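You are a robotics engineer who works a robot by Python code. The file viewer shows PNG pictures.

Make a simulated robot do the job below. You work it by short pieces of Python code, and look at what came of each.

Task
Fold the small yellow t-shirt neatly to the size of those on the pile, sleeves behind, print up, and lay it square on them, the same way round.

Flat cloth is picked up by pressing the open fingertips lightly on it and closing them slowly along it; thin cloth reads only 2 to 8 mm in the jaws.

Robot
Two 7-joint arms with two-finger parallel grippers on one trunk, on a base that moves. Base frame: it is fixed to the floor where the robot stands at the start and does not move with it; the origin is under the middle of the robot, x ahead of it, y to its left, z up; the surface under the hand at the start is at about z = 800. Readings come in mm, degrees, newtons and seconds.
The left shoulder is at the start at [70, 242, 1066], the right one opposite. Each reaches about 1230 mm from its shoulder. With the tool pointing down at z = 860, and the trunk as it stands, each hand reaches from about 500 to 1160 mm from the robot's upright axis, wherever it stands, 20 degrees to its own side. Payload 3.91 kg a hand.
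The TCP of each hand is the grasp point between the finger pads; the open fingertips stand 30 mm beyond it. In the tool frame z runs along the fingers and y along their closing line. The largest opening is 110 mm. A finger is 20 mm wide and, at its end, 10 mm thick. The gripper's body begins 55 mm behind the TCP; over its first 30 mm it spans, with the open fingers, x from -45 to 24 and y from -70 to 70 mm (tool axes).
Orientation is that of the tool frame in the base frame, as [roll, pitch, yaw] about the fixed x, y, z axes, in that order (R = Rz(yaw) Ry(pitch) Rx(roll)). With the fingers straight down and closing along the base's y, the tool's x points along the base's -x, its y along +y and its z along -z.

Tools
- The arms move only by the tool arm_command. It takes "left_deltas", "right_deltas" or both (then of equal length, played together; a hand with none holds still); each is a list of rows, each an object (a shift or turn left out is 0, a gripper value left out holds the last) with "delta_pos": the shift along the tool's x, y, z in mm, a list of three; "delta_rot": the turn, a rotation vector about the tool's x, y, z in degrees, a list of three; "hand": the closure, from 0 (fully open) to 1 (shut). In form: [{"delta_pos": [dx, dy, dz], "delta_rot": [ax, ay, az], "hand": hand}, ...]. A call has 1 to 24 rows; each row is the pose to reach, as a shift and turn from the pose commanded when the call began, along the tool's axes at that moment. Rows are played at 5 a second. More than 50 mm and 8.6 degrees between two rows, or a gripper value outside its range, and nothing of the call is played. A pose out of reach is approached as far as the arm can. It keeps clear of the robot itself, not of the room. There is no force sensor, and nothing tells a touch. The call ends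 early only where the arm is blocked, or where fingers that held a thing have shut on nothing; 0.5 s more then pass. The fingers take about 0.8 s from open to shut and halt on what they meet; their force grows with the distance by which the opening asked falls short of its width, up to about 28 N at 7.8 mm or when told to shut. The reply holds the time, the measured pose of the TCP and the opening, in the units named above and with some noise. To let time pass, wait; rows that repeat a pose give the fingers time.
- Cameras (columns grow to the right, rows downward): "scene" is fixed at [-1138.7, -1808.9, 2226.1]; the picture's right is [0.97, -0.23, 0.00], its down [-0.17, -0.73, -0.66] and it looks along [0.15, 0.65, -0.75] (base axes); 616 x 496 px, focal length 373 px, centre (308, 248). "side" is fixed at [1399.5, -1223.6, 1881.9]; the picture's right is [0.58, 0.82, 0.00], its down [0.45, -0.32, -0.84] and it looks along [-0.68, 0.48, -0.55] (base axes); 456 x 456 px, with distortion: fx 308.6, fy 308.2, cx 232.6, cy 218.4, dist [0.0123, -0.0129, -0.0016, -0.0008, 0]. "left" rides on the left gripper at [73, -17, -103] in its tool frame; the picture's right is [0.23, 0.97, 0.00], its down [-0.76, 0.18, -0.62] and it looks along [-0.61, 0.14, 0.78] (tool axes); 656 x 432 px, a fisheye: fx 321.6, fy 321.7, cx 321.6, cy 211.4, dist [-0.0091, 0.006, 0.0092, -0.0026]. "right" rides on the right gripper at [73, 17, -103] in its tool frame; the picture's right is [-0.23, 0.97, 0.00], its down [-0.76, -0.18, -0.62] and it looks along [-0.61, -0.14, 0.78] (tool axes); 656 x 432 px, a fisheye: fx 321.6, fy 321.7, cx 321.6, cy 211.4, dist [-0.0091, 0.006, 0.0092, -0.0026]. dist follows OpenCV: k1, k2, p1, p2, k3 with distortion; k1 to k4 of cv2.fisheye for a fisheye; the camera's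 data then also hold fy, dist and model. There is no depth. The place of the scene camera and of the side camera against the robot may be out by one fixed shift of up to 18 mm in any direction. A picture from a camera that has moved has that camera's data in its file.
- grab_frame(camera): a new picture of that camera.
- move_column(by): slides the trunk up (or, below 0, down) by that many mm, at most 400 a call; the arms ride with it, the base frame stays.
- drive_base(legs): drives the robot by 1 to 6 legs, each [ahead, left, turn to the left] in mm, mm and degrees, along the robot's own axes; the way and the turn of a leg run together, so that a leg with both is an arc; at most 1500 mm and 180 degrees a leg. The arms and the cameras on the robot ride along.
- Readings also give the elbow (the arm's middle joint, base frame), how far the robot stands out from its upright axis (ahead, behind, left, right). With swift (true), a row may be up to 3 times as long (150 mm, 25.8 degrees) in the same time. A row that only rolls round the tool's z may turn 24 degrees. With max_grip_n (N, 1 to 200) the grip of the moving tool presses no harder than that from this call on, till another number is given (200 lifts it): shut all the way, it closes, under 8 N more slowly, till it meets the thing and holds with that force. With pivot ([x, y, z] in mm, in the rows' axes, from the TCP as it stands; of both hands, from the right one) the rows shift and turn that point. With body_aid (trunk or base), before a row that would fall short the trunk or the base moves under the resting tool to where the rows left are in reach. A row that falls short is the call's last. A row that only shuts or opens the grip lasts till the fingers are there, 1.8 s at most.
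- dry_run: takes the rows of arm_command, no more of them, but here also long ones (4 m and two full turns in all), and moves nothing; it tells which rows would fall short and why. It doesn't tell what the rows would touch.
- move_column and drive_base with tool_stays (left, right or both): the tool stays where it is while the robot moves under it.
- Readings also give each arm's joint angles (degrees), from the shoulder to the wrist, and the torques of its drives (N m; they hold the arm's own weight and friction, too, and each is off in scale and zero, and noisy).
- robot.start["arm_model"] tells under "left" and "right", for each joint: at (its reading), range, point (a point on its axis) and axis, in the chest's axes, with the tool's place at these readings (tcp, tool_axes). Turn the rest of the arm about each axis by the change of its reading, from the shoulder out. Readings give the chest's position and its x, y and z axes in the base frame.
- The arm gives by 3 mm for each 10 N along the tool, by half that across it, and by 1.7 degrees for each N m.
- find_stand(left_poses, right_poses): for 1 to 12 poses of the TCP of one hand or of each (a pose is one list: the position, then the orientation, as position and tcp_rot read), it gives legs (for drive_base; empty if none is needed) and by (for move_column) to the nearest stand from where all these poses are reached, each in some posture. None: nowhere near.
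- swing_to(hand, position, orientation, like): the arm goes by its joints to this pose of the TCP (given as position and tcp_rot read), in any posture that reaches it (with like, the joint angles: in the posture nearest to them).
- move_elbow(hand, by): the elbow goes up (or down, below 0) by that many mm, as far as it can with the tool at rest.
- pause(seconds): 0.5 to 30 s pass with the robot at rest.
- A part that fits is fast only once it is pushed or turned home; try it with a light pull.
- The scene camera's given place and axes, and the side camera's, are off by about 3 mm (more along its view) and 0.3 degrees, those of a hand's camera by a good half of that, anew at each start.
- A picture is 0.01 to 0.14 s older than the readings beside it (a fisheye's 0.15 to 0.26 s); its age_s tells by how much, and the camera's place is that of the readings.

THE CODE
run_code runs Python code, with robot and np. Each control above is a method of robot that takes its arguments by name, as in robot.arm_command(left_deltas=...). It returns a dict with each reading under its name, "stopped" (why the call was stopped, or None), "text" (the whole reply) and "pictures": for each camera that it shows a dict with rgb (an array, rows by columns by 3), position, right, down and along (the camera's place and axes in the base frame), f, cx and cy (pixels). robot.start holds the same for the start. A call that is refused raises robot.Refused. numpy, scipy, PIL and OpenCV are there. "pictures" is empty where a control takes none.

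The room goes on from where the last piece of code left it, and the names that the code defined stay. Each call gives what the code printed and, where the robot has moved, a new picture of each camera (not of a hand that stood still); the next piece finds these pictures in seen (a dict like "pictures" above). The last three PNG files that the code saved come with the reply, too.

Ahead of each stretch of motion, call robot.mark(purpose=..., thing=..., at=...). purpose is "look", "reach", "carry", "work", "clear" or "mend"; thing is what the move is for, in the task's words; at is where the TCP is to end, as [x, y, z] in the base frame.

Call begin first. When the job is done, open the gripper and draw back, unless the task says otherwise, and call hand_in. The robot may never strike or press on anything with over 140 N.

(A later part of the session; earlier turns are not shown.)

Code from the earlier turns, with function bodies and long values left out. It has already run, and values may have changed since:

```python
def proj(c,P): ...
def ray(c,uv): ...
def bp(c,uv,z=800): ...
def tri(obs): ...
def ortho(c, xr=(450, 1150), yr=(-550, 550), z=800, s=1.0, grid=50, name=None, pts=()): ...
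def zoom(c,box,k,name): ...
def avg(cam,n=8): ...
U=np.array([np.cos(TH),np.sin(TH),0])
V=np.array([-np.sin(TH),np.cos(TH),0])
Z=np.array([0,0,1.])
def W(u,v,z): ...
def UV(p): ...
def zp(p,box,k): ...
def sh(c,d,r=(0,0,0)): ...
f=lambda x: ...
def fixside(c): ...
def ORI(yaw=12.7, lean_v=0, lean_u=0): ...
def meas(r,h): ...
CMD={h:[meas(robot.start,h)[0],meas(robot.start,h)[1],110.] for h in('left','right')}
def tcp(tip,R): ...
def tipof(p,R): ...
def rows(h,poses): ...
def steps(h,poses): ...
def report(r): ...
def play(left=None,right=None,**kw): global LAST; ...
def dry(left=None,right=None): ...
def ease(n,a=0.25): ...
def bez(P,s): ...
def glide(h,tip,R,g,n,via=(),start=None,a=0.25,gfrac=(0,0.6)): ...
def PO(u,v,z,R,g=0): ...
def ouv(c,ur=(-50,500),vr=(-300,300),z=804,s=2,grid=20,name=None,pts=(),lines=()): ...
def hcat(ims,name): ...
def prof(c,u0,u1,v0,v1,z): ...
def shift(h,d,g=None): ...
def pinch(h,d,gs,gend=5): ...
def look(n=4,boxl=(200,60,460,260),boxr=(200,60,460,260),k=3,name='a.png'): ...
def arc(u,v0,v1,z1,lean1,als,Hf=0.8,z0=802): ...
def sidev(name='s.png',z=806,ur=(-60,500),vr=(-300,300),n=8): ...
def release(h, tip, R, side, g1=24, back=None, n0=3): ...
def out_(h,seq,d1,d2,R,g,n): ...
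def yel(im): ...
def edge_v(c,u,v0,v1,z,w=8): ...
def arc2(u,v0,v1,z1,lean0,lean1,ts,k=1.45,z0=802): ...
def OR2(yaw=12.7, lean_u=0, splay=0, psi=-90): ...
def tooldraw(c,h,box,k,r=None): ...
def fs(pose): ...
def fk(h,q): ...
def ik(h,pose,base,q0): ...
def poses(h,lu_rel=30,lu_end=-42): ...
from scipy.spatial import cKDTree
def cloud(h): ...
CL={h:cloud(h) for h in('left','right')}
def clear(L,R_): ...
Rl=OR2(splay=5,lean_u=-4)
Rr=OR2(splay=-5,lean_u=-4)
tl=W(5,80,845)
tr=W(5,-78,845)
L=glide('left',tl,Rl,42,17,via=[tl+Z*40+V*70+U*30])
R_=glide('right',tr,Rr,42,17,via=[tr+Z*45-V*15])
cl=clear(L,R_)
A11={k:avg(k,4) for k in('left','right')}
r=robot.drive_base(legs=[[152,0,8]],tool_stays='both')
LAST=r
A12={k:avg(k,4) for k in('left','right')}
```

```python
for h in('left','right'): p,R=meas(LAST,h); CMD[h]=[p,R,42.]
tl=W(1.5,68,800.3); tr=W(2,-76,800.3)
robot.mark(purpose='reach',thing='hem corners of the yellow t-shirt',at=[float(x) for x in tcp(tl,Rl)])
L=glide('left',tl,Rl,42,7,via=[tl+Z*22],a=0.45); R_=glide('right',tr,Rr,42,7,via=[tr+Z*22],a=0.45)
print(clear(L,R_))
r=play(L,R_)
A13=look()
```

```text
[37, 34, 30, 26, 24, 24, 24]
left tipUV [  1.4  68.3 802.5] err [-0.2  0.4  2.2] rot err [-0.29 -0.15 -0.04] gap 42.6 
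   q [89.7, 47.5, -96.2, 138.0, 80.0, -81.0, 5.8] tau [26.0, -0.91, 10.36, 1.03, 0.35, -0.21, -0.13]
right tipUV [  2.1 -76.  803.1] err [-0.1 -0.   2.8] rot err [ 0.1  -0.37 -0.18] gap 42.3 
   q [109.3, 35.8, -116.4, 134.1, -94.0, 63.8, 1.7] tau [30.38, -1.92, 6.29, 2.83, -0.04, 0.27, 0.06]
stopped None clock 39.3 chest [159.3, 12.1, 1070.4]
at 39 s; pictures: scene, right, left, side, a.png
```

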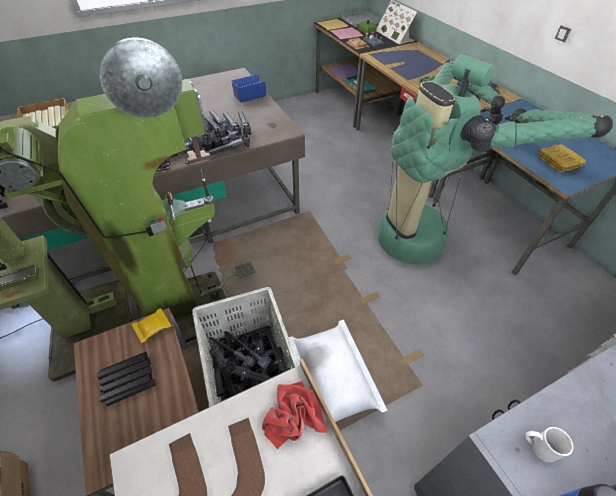

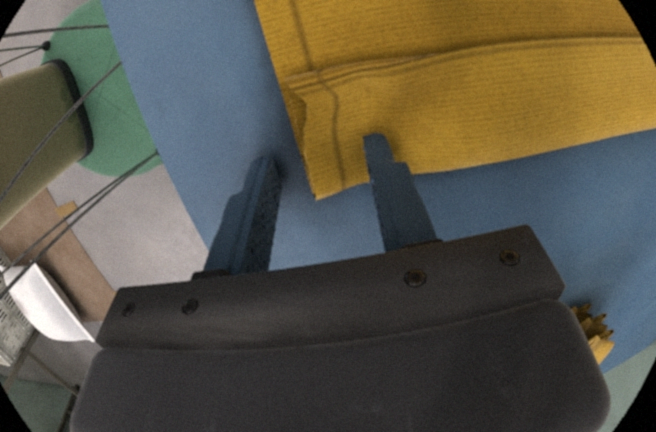

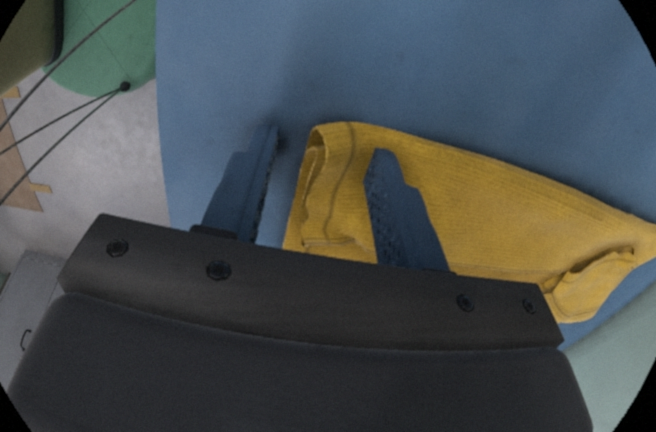

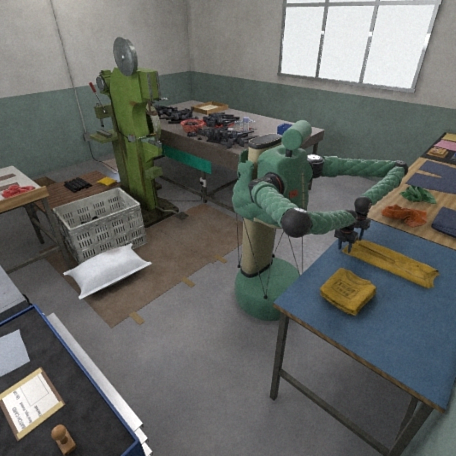

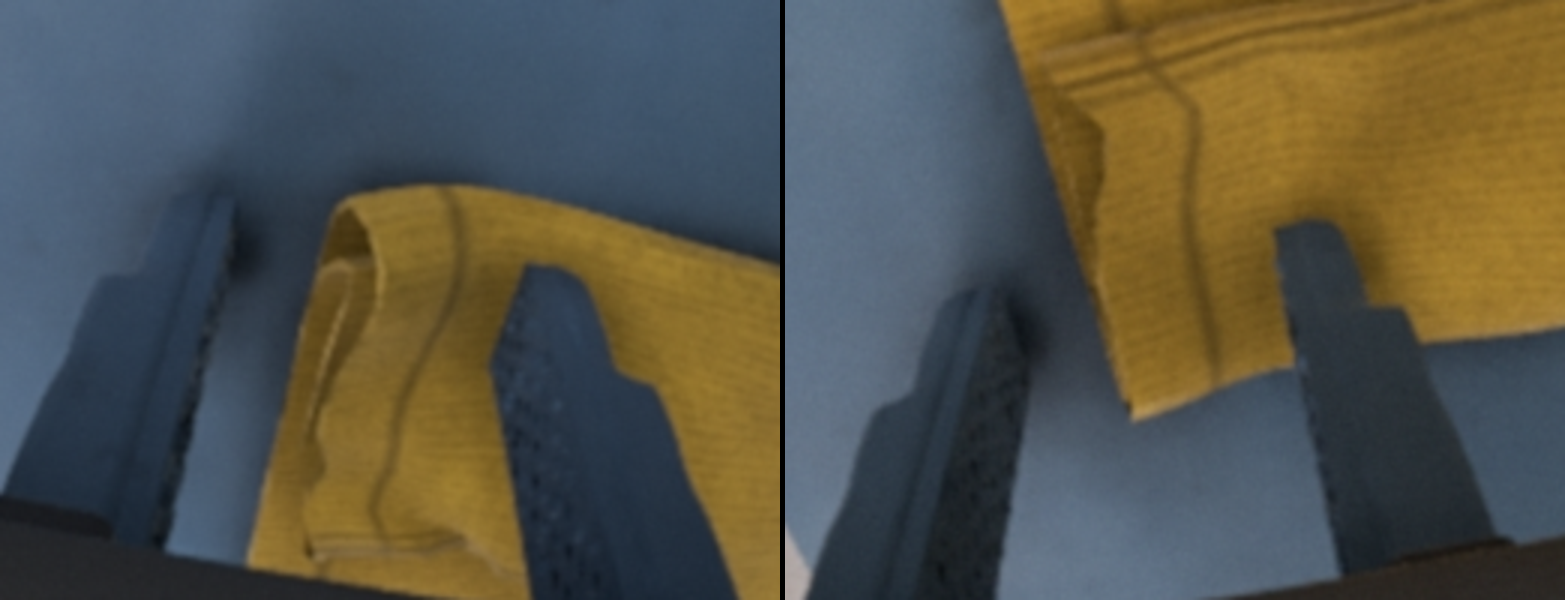

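```python
def pinch2(h,s,side,gs,leans,gend=5,yaw=12.7,sp=5,dz=None):
    # side=+1: fixed (inner) finger is on tool +y
    p,R,g0=CMD[h]; piv=tipof(p,R)+side*R.as_matrix()[:,1]*g0/2; out=[]
    for i,(g,l) in enumerate(zip(gs,leans)):
        Ri=OR2(yaw,l,s*sp); t=piv-side*Ri.as_matrix()[:,1]*max(g,gend)/2+(0 if dz is None else dz[i])*Z
        out.append((tcp(t,Ri),Ri,g))
    return out
gs=[38,34,30,26,22,18,14,8,0,0]; ln=[-4.2,-4.5,-4.9,-5.3,-5.8,-6.4,-7,-7.5,-8,-8]
L=pinch2('left',1,1,gs,ln);R_=pinch2('right',-1,1,gs,ln)
print(UV(tipof(*L[-1][:2])))
r=play(L,R_)
A14=look()
```

```text
[ 19.97317488  68.         801.4169532 ]
left tipUV [ 19.9  68.2 803. ] err [0.  0.1 1.6] rot err [0.1  0.26 0.08] gap 3.9 
   q [90.3, 47.2, -97.1, 137.3, 76.4, -81.2, 6.0] tau [27.1, 0.33, 11.82, -0.22, -0.24, -0.18, -0.12]
right tipUV [ 20.5 -76.1 803.7] err [0.1 0.1 2.3] rot err [-0.3   0.17 -0.28] gap 5.0 
   q [109.2, 35.6, -116.6, 133.4, -97.6, 63.9, 2.6] tau [33.24, -1.68, 8.22, 0.48, -0.56, 0.3, 0.0]
stopped None clock 41.8 chest [159.3, 12.1, 1071.3]
at 42 s; pictures: scene, right, left, side, a.png
```

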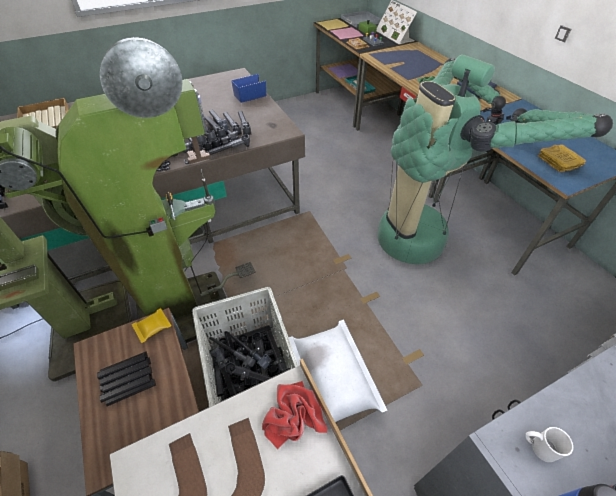

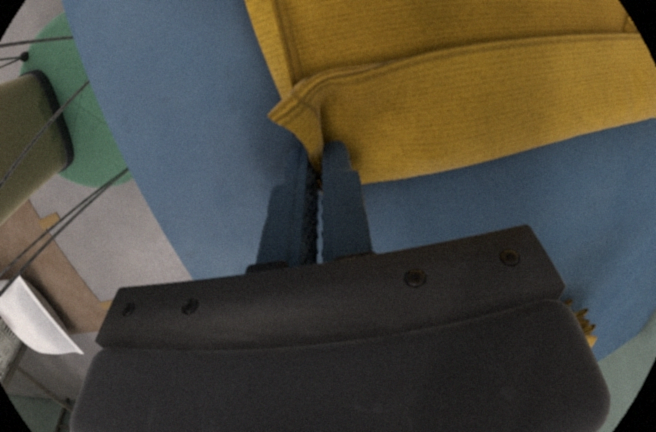

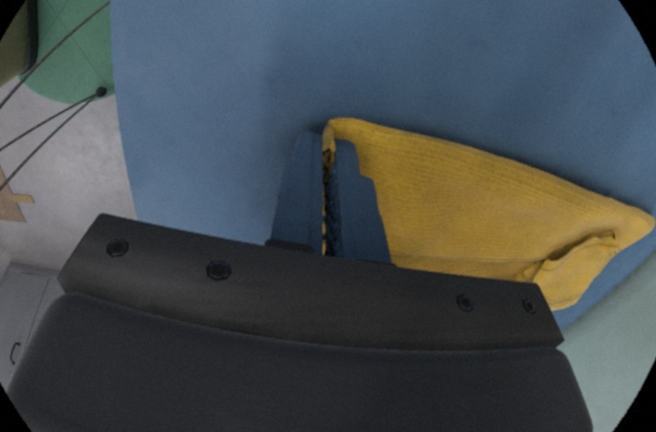

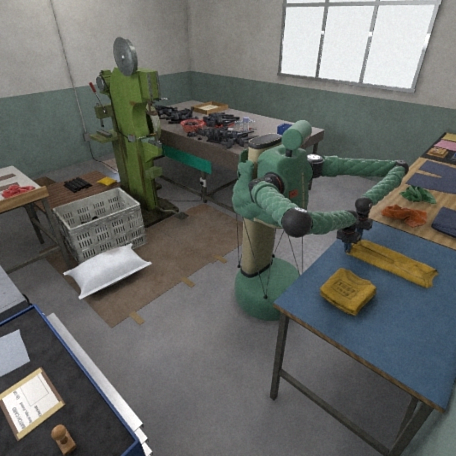

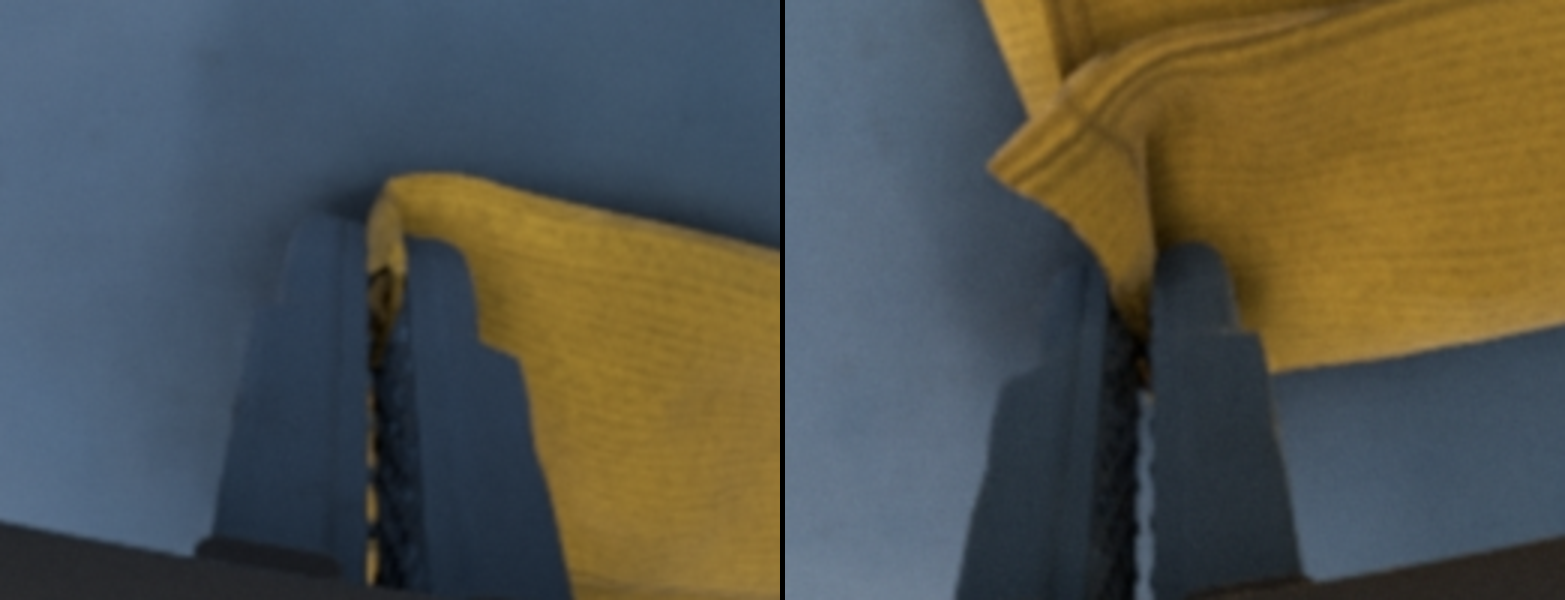

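```python
def arc3(s,u0,u1,v0,v1,z1,l0,l1,ts,z0=803):
    out=[]
    for t in ts:
        k=1.3+0.6*t
        out.append(PO(u0+(u1-u0)*t,v0+(v1-v0)*t,z0+(z1-z0)*t+k*(u1-u0)*t*(1-t),OR2(lean_u=l0+(l1-l0)*min(1,t/0.95),splay=5*s),0))
    return out
ts=0.955*ease(24,0.2)
L=arc3(1,20,394,68,64.5,824,-8,29,ts);R_=arc3(-1,20.5,394,-76,-79.5,824,-8,29,ts)
print(steps('left',L),steps('right',R_),min(clear(L,R_)))
d=dry(L,R_)
assert 'every row' in d['text']
robot.mark(purpose='work',thing='fold the yellow t-shirt in half, hem to shoulders',at=[float(x) for x in L[-1][0]])
r=play(L,R_)
A15=look(boxl=(120,40,480,280),boxr=(120,0,480,280),k=2)
cs=sidev(z=812,ur=(100,520),vr=(-200,200)); zoom(cs,(340,215,456,320),8,'b.png')
```

```text
(np.float64(28.3), np.float64(1.9)) (np.float64(28.3), np.float64(1.9)) 24
every row is in reach
left tipUV [377.6  65.4 852.6] err [ 0.3  0.8 -0.6] rot err [ 0.04  0.12 -0.04] gap 3.9 
   q [90.1, 25.4, -91.8, 64.4, 114.7, -104.9, -42.0] tau [46.31, 0.31, 15.41, -0.82, 0.41, -0.38, -0.18]
right tipUV [377.6 -78.7 852.9] err [ 0.1  0.8 -0.2] rot err [-0.13 -0.22 -0.09] gap 4.2 
   q [97.5, 12.3, -108.1, 55.6, -54.0, 100.6, -52.3] tau [55.41, 3.1, 10.18, -1.81, -0.04, 0.27, 0.1]
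stopped None clock 47.0 chest [164.6, 13.4, 1069.9]
at 47 s; pictures: scene, right, left, side, a.png, s.png, b.png
```

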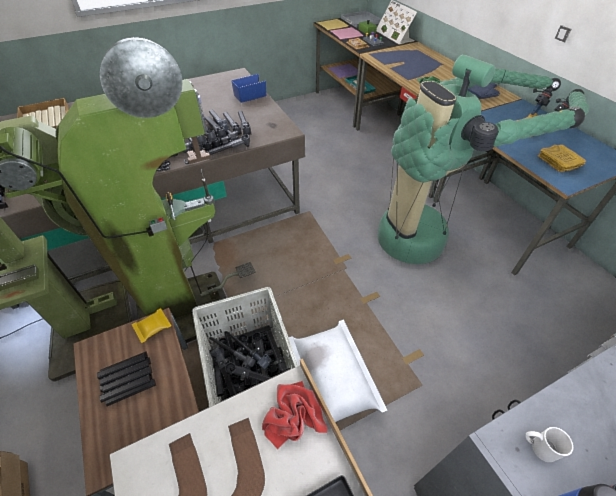

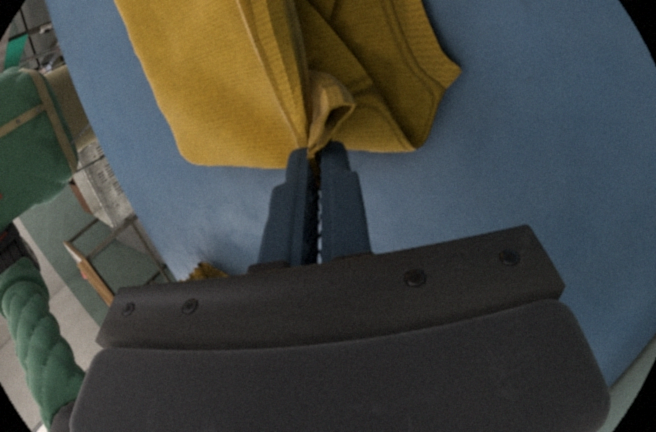

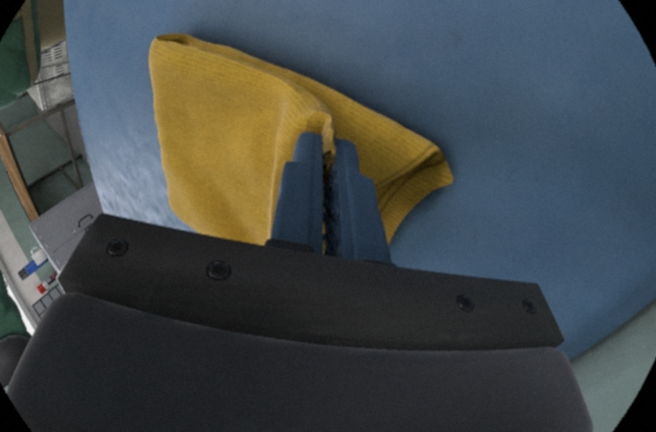

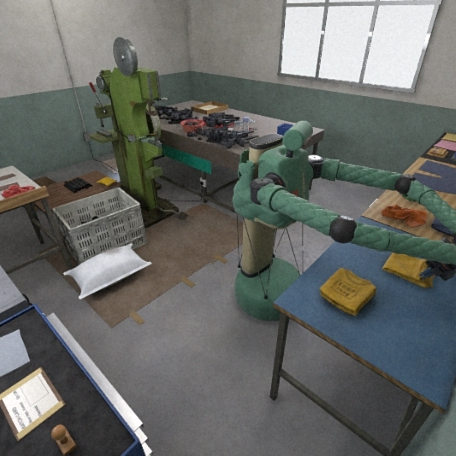

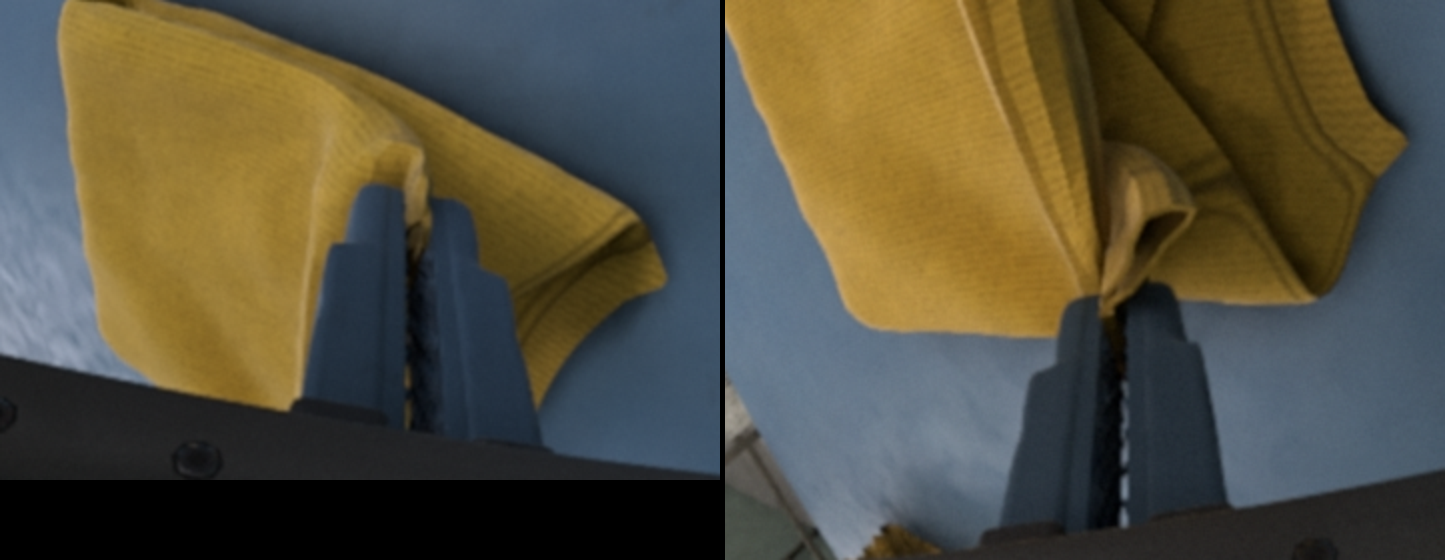

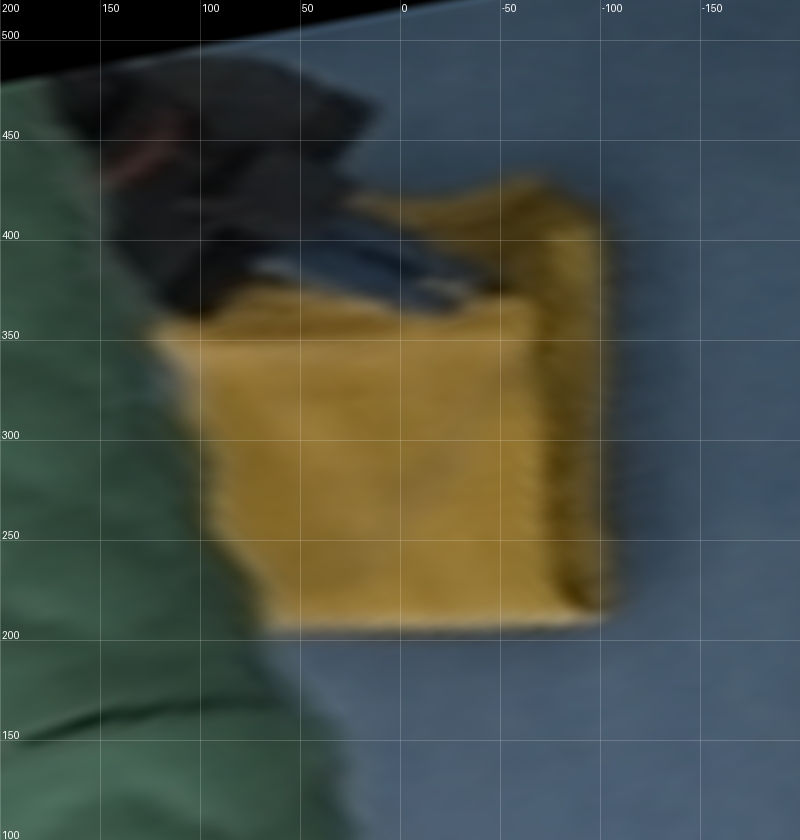

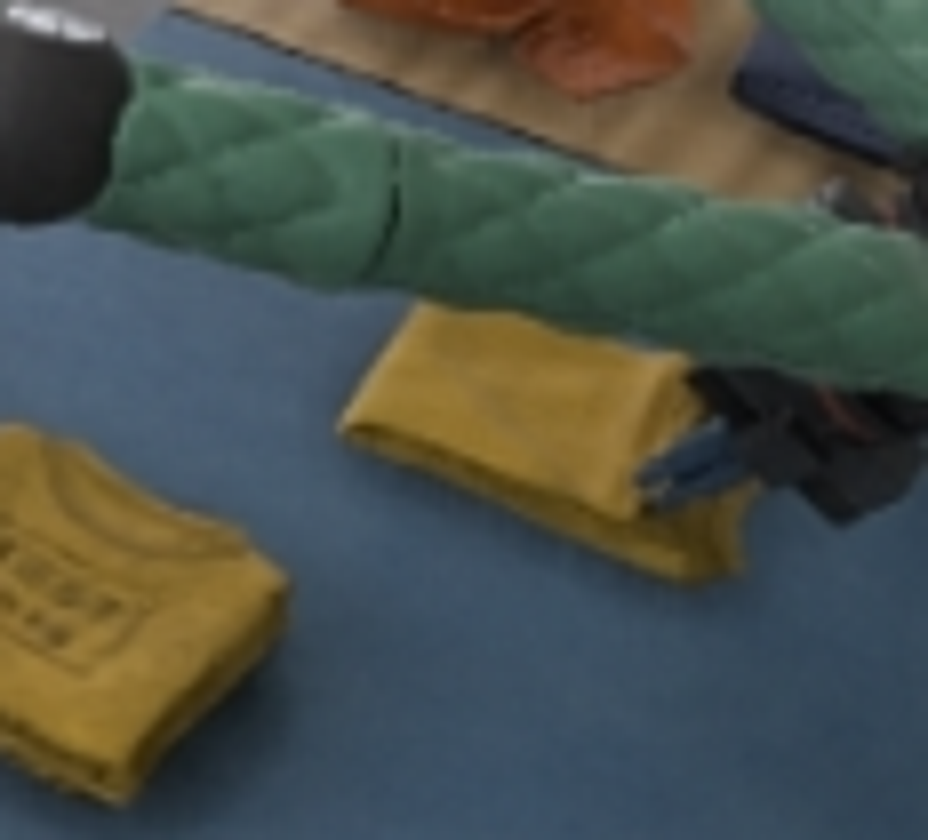

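```python
hcat([ouv(A15['left'],(180,470),(-110,120),z=806,s=3),ouv(A15['right'],(180,470),(-120,40),z=806,s=3)],'b.png')
print(UV(A15['left']['position']),UV(A15['right']['position']))
```

```text
[424.15016778 148.3032983  973.125     ] [460.02052158 -18.43704128 966.7       ]
at 47 s; pictures: b.png
```

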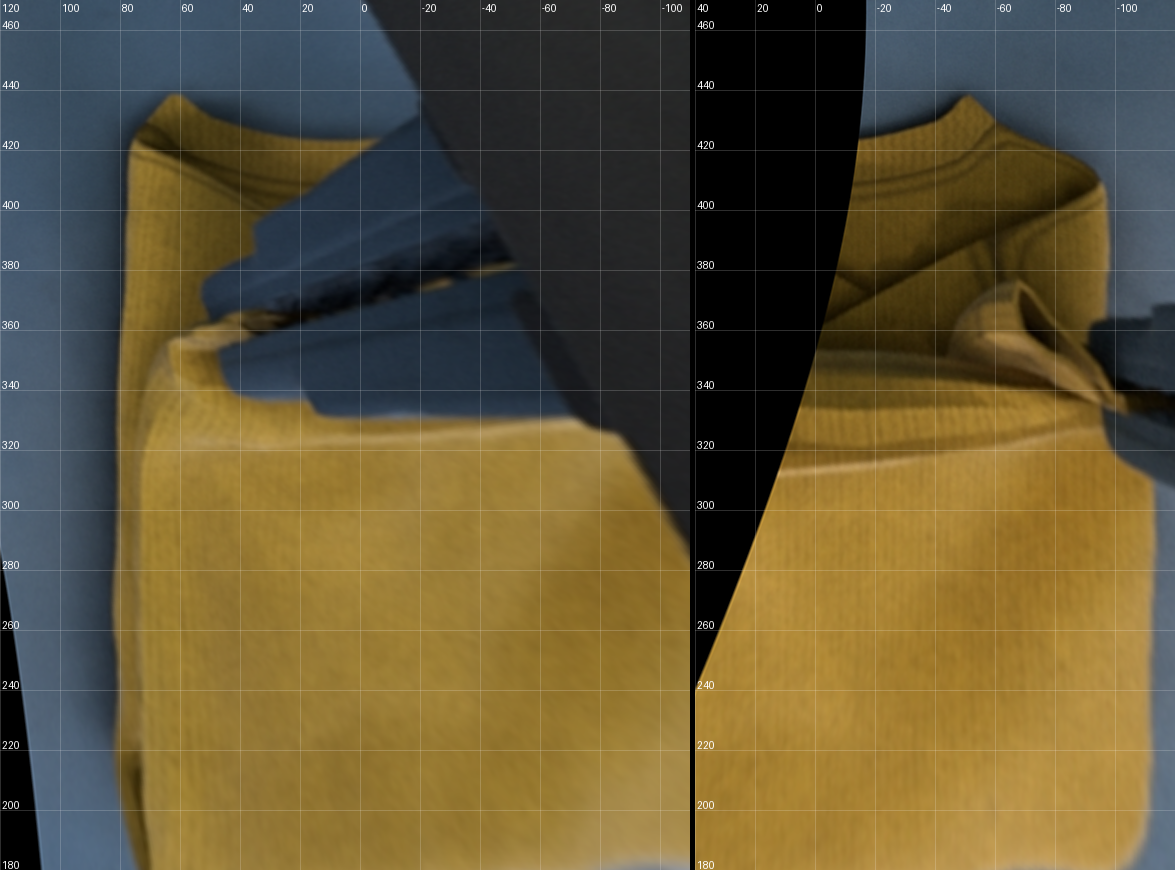

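```python
def seq(h,s,v,uo):
    R=OR2(lean_u=29,splay=5*s)
    o=release(h,W(392,v,824),R,-1,g1=22,n0=4)
    R2=OR2(lean_u=10,splay=5*s)
    o+=glide(h,W(uo,v,832),R2,56,6,via=[W(uo-3,v,831)],start=o[-1],gfrac=(0,0.85))
    return o
L=seq('left',1,63.5,420);R_=seq('right',-1,-80,414)
for p,R,g in L:
    t=tipof(p,R);y=R.as_matrix()[:,1]; print(UV(t+y*max(g,4)/2).round(0),UV(t-y*max(g,4)/2).round(0),round(g))
print(steps('left',L),steps('right',R_),min(clear(L,R_)))
d=dry(L,R_); assert 'every row' in d['text']
robot.mark(purpose='work',thing='lay the hem of the yellow t-shirt on its shoulders',at=[float(x) for x in L[-1][0]])
r=play(L,R_)
A16=look(boxl=(100,20,480,280),boxr=(100,0,480,280),k=2)
cs=sidev(z=812,ur=(100,520),vr=(-200,200))
hcat([ouv(A16['left'],(180,470),(-110,120),z=810,s=3),ouv(A16['right'],(180,470),(-120,40),z=810,s=3)],'b.png')
print(UV(A16['left']['position']),UV(A16['right']['position']))
```

```text
[381.  65. 848.] [377.  65. 850.] 0
[386.  64. 838.] [383.  64. 840.] 0
[392.  64. 827.] [388.  64. 829.] 0
[394.  63. 823.] [390.  63. 825.] 0
[393.  63. 823.] [383.  63. 829.] 12
[393.  63. 823.] [374.  64. 834.] 22
[393.  63. 823.] [374.  64. 834.] 22
[399.  63. 822.] [374.  63. 835.] 29
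[410.  63. 822.] [378.  63. 836.] 35
[422.  64. 823.] [382.  63. 837.] 42
[433.  63. 824.] [386.  63. 837.] 49
[444.  64. 826.] [390.  64. 837.] 55
[448.  64. 827.] [392.  64. 837.] 56
(np.float64(12.1), np.float64(4.2)) (np.float64(12.1), np.float64(4.2)) 23
every row is in reach
left tipUV [420.5  63.7 830.8] err [ 0.5  0.5 -1.2] rot err [-0.28 -0.   -0.08] gap 54.9 
   q [90.9, 27.7, -92.9, 70.0, 102.0, -90.5, -42.7] tau [46.4, 0.79, 15.93, -0.74, 0.21, -0.18, 0.08]
right tipUV [414.8 -79.7 831.2] err [ 0.8  0.6 -0.8] rot err [-0.25  0.11  0.08] gap 55.2 
   q [99.6, 15.1, -110.1, 63.2, -63.7, 83.1, -51.2] tau [54.5, 2.31, 10.96, -2.4, -0.12, 0.12, 0.09]
stopped None clock 50.2 chest [164.6, 13.1, 1069.0]
[425.94803319 147.4112193  959.5       ] [456.22279715 -18.91378985 965.2       ]
at 50 s; pictures: scene, right, left, side, a.png, s.png, b.png
```

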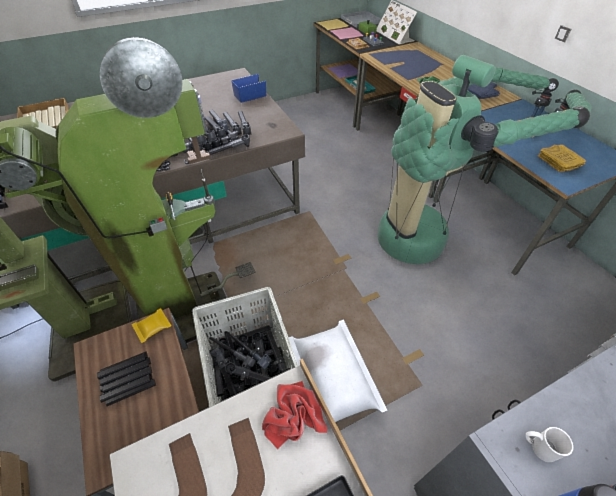

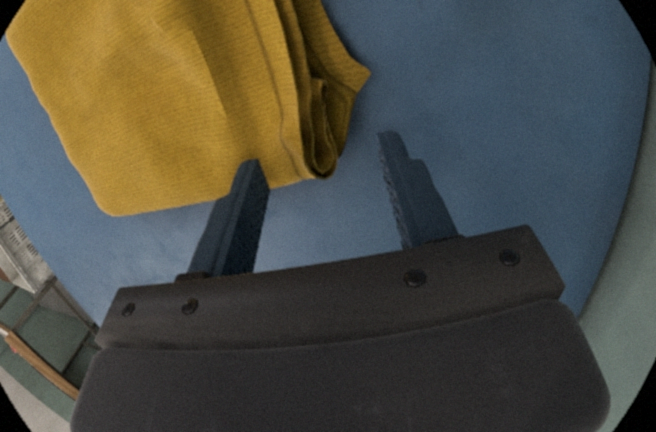

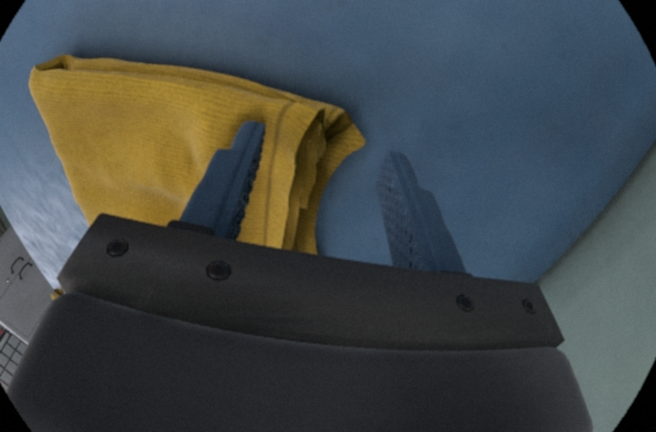

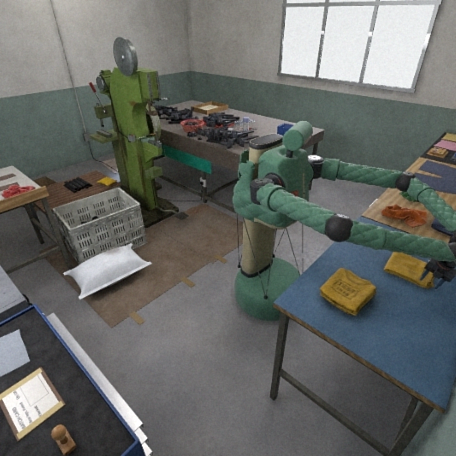

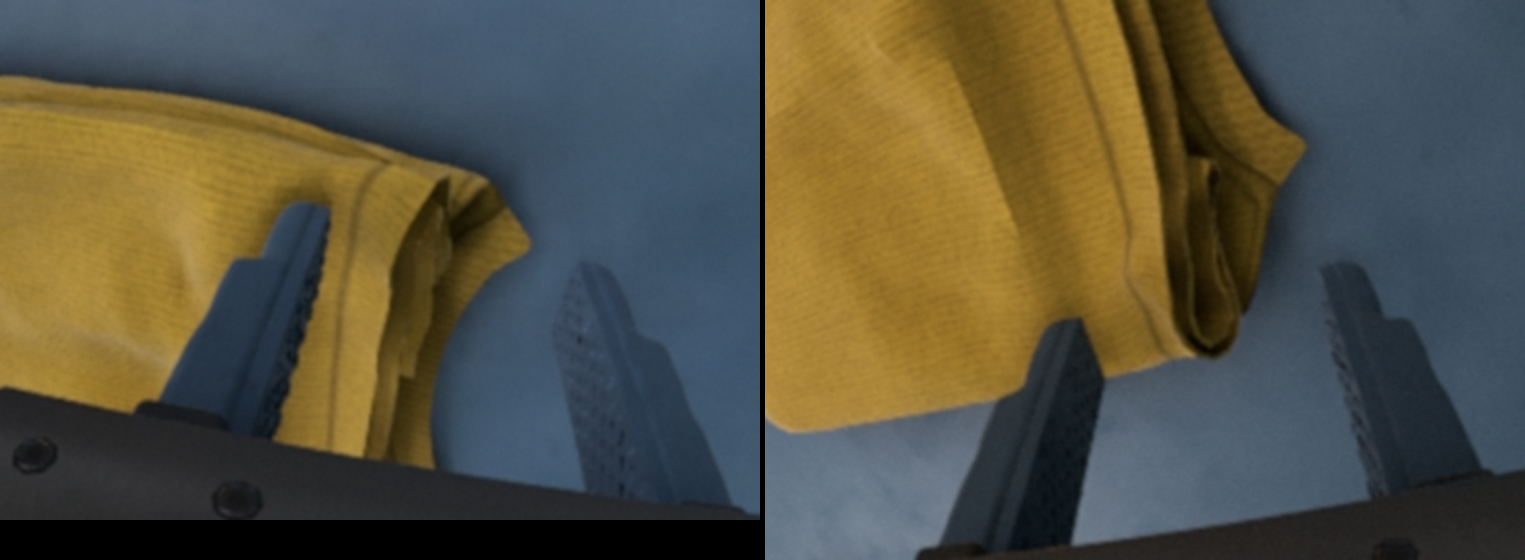

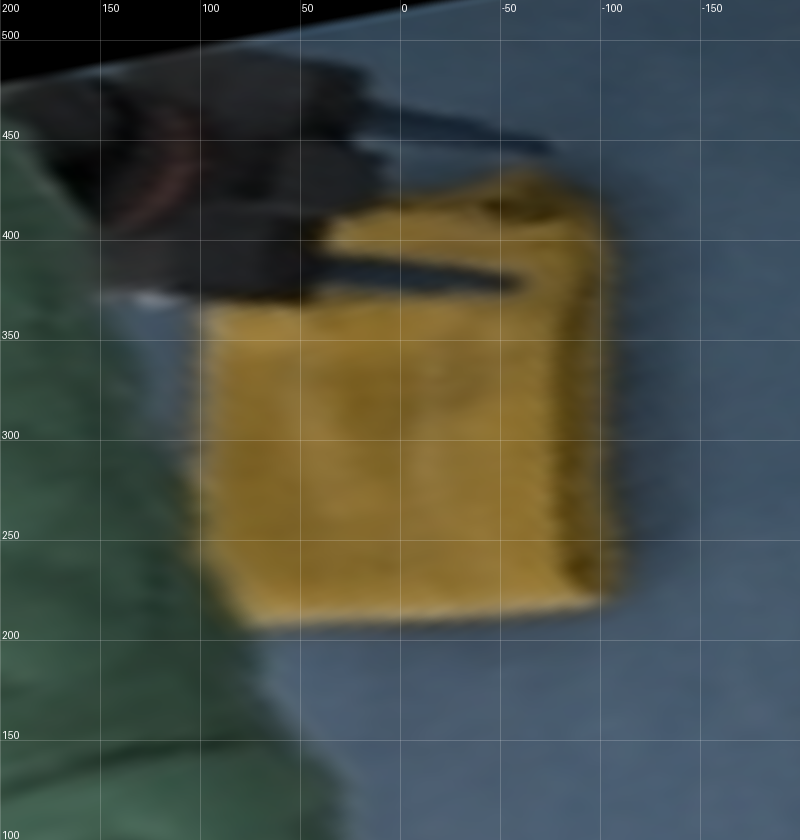

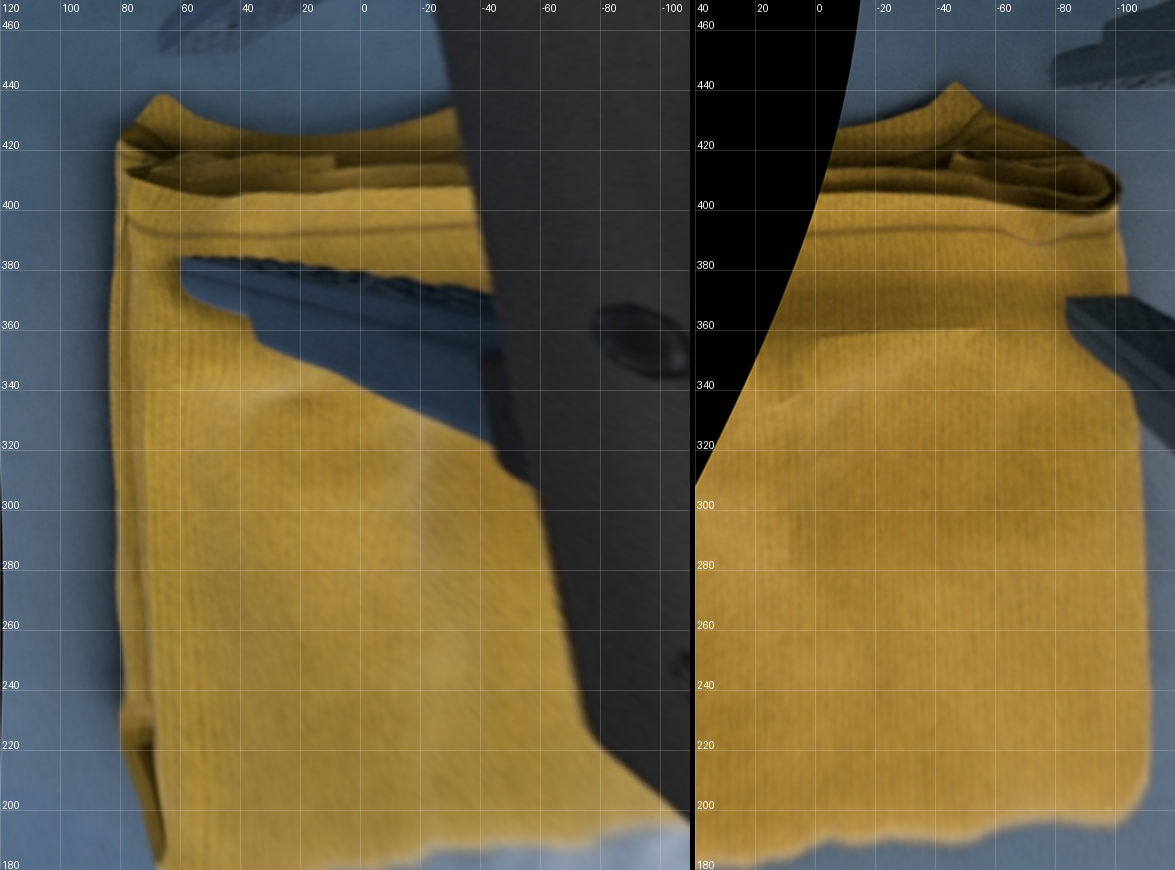

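```python
Rl=OR2(splay=5,lean_u=6); Rr=OR2(splay=-5,lean_u=6)
tl=W(413,64.5,802.6); tr=W(408,-80,802.6)
robot.mark(purpose='reach',thing='shoulder corners of the folded yellow t-shirt',at=[float(x) for x in tcp(tl,Rl)])
L=glide('left',tl,Rl,65,7,via=[tl+Z*28],a=0.4,gfrac=(0,0.3)); R_=glide('right',tr,Rr,60,7,via=[tr+Z*28],a=0.4,gfrac=(0,0.14))
print(clear(L,R_))
r=play(L,R_)
A17=look(boxl=(160,60,460,270),boxr=(160,40,460,250),k=3)
```

```text
[23, 24, 24, 24, 24, 24, 24]
left tipUV [413.2  65.4 804.6] err [0.1 0.9 2. ] rot err [ 0.1   0.31 -0.05] gap 65.0 
   q [90.2, 29.3, -94.3, 73.9, 98.8, -86.0, -40.9] tau [41.55, -0.8, 14.01, -0.13, 0.21, -0.05, -0.09]
right tipUV [408.1 -79.7 805.3] err [0.3 0.5 2.7] rot err [-0.17  0.45  0.07] gap 59.9 
   q [99.0, 16.8, -110.9, 67.4, -67.0, 77.8, -49.1] tau [47.28, 1.01, 8.59, -2.35, -0.62, -0.05, 0.0]
stopped None clock 51.8 chest [163.1, 12.9, 1069.2]
at 52 s; pictures: scene, right, left, side, a.png
```

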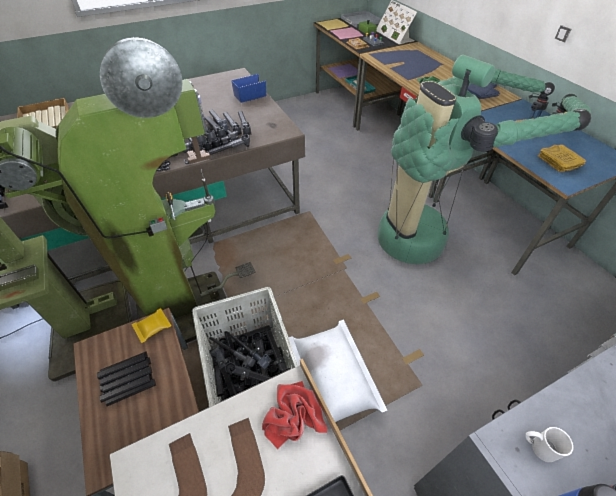

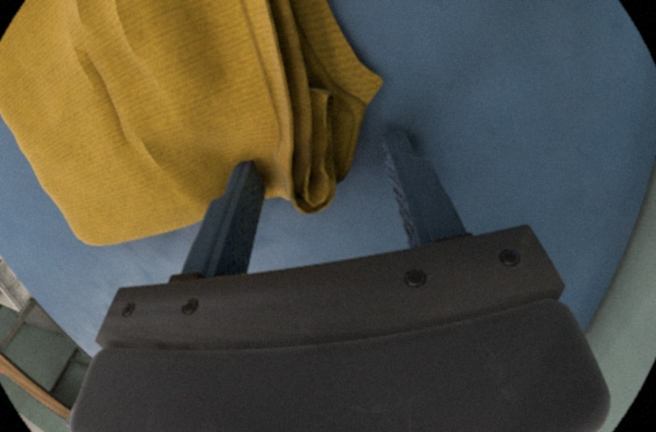

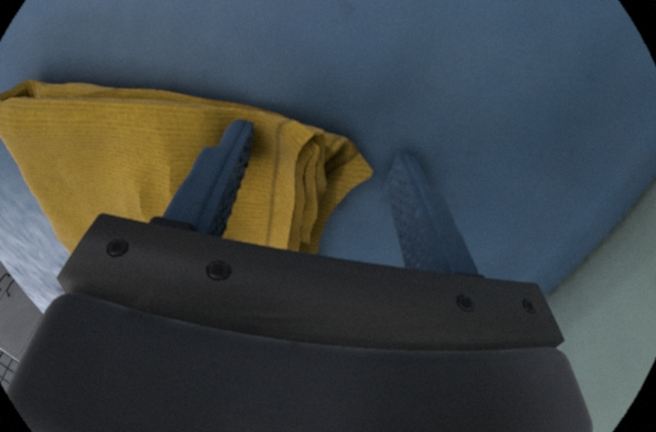

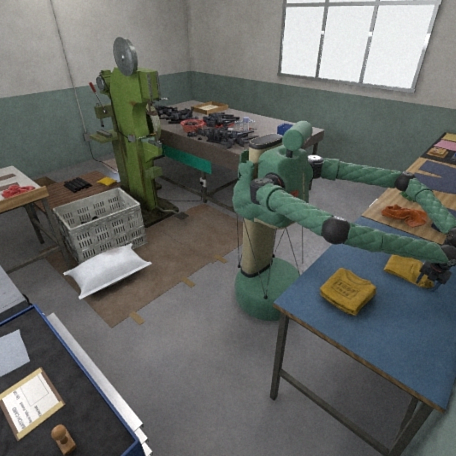

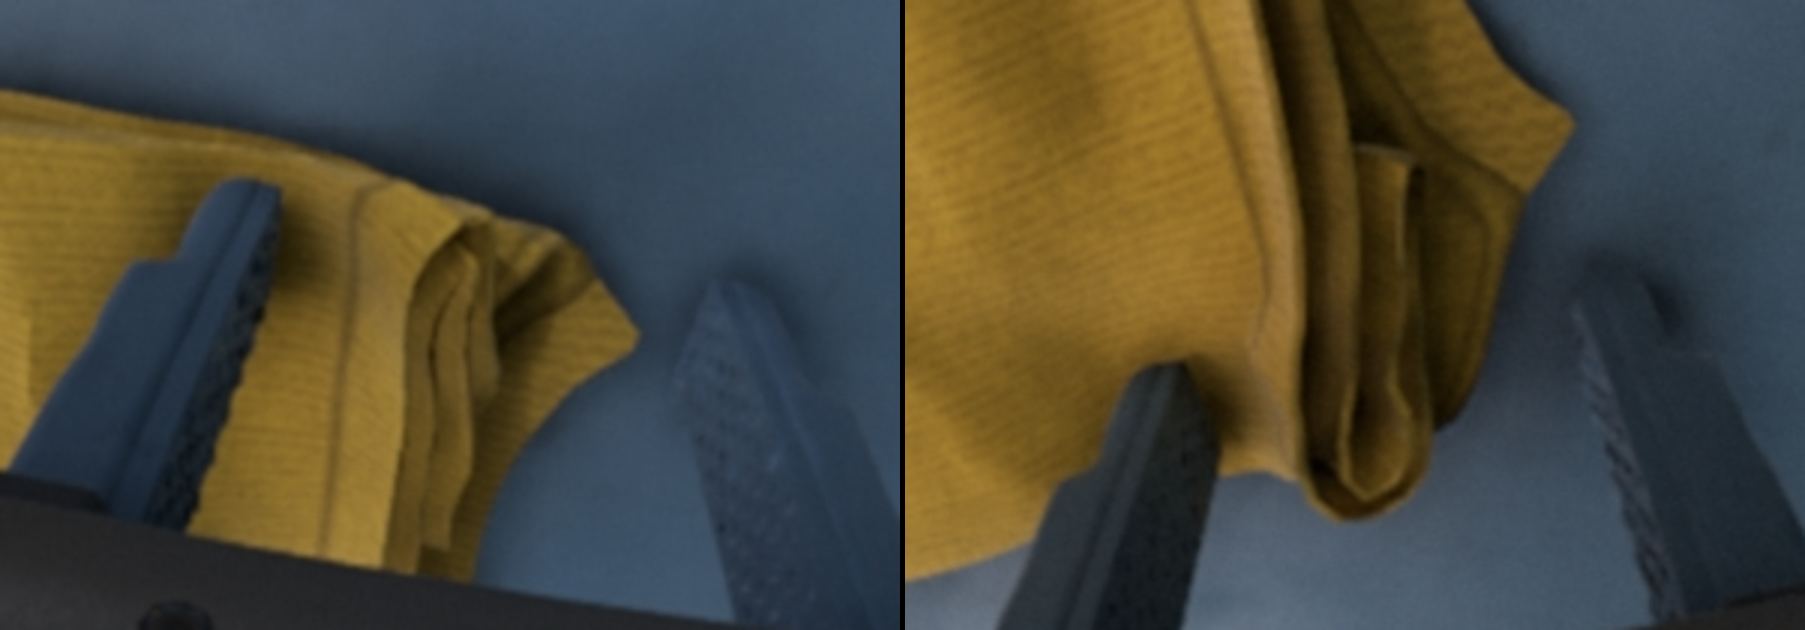

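```python
gl=[60,55,50,45,40,36,32,28,24,20,16,10,0,0,0]; gr=[56,52,48,44,40,36,32,28,24,20,16,10,0,0,0]
lf=lambda gs,d:[min(15,np.degrees(np.arcsin(d/(g+8)))) for g in gs]
L=pinch2('left',1,-1,gl,lf(gl,7.7),gend=9);R_=pinch2('right',-1,-1,gr,lf(gr,7.3),gend=9)
print(UV(tipof(*L[-1][:2])),min(clear(L,R_)))
r=play(L,R_)
A18=look(boxl=(160,60,460,270),boxr=(160,40,460,250),k=3)
```

```text
[385.02470462  64.5        804.83248935] 24
left tipUV [386.   64.8 807. ] err [1.  0.6 2.1] rot err [-0.32  0.17 -0.02] gap 8.7 
   q [88.9, 28.8, -92.9, 72.6, 104.5, -92.1, -41.1] tau [40.54, 0.53, 12.97, -0.97, -0.25, -0.22, -0.08]
right tipUV [383.9 -80.4 807.6] err [ 1.5 -0.3  3. ] rot err [0.26 0.1  0.1 ] gap 8.4 
   q [98.1, 16.2, -110.5, 65.5, -61.5, 84.6, -50.3] tau [46.48, 1.01, 8.19, -0.31, -0.31, 0.1, 0.08]
stopped None clock 55.5 chest [162.8, 12.6, 1071.4]
at 56 s; pictures: scene, right, left, side, a.png
```

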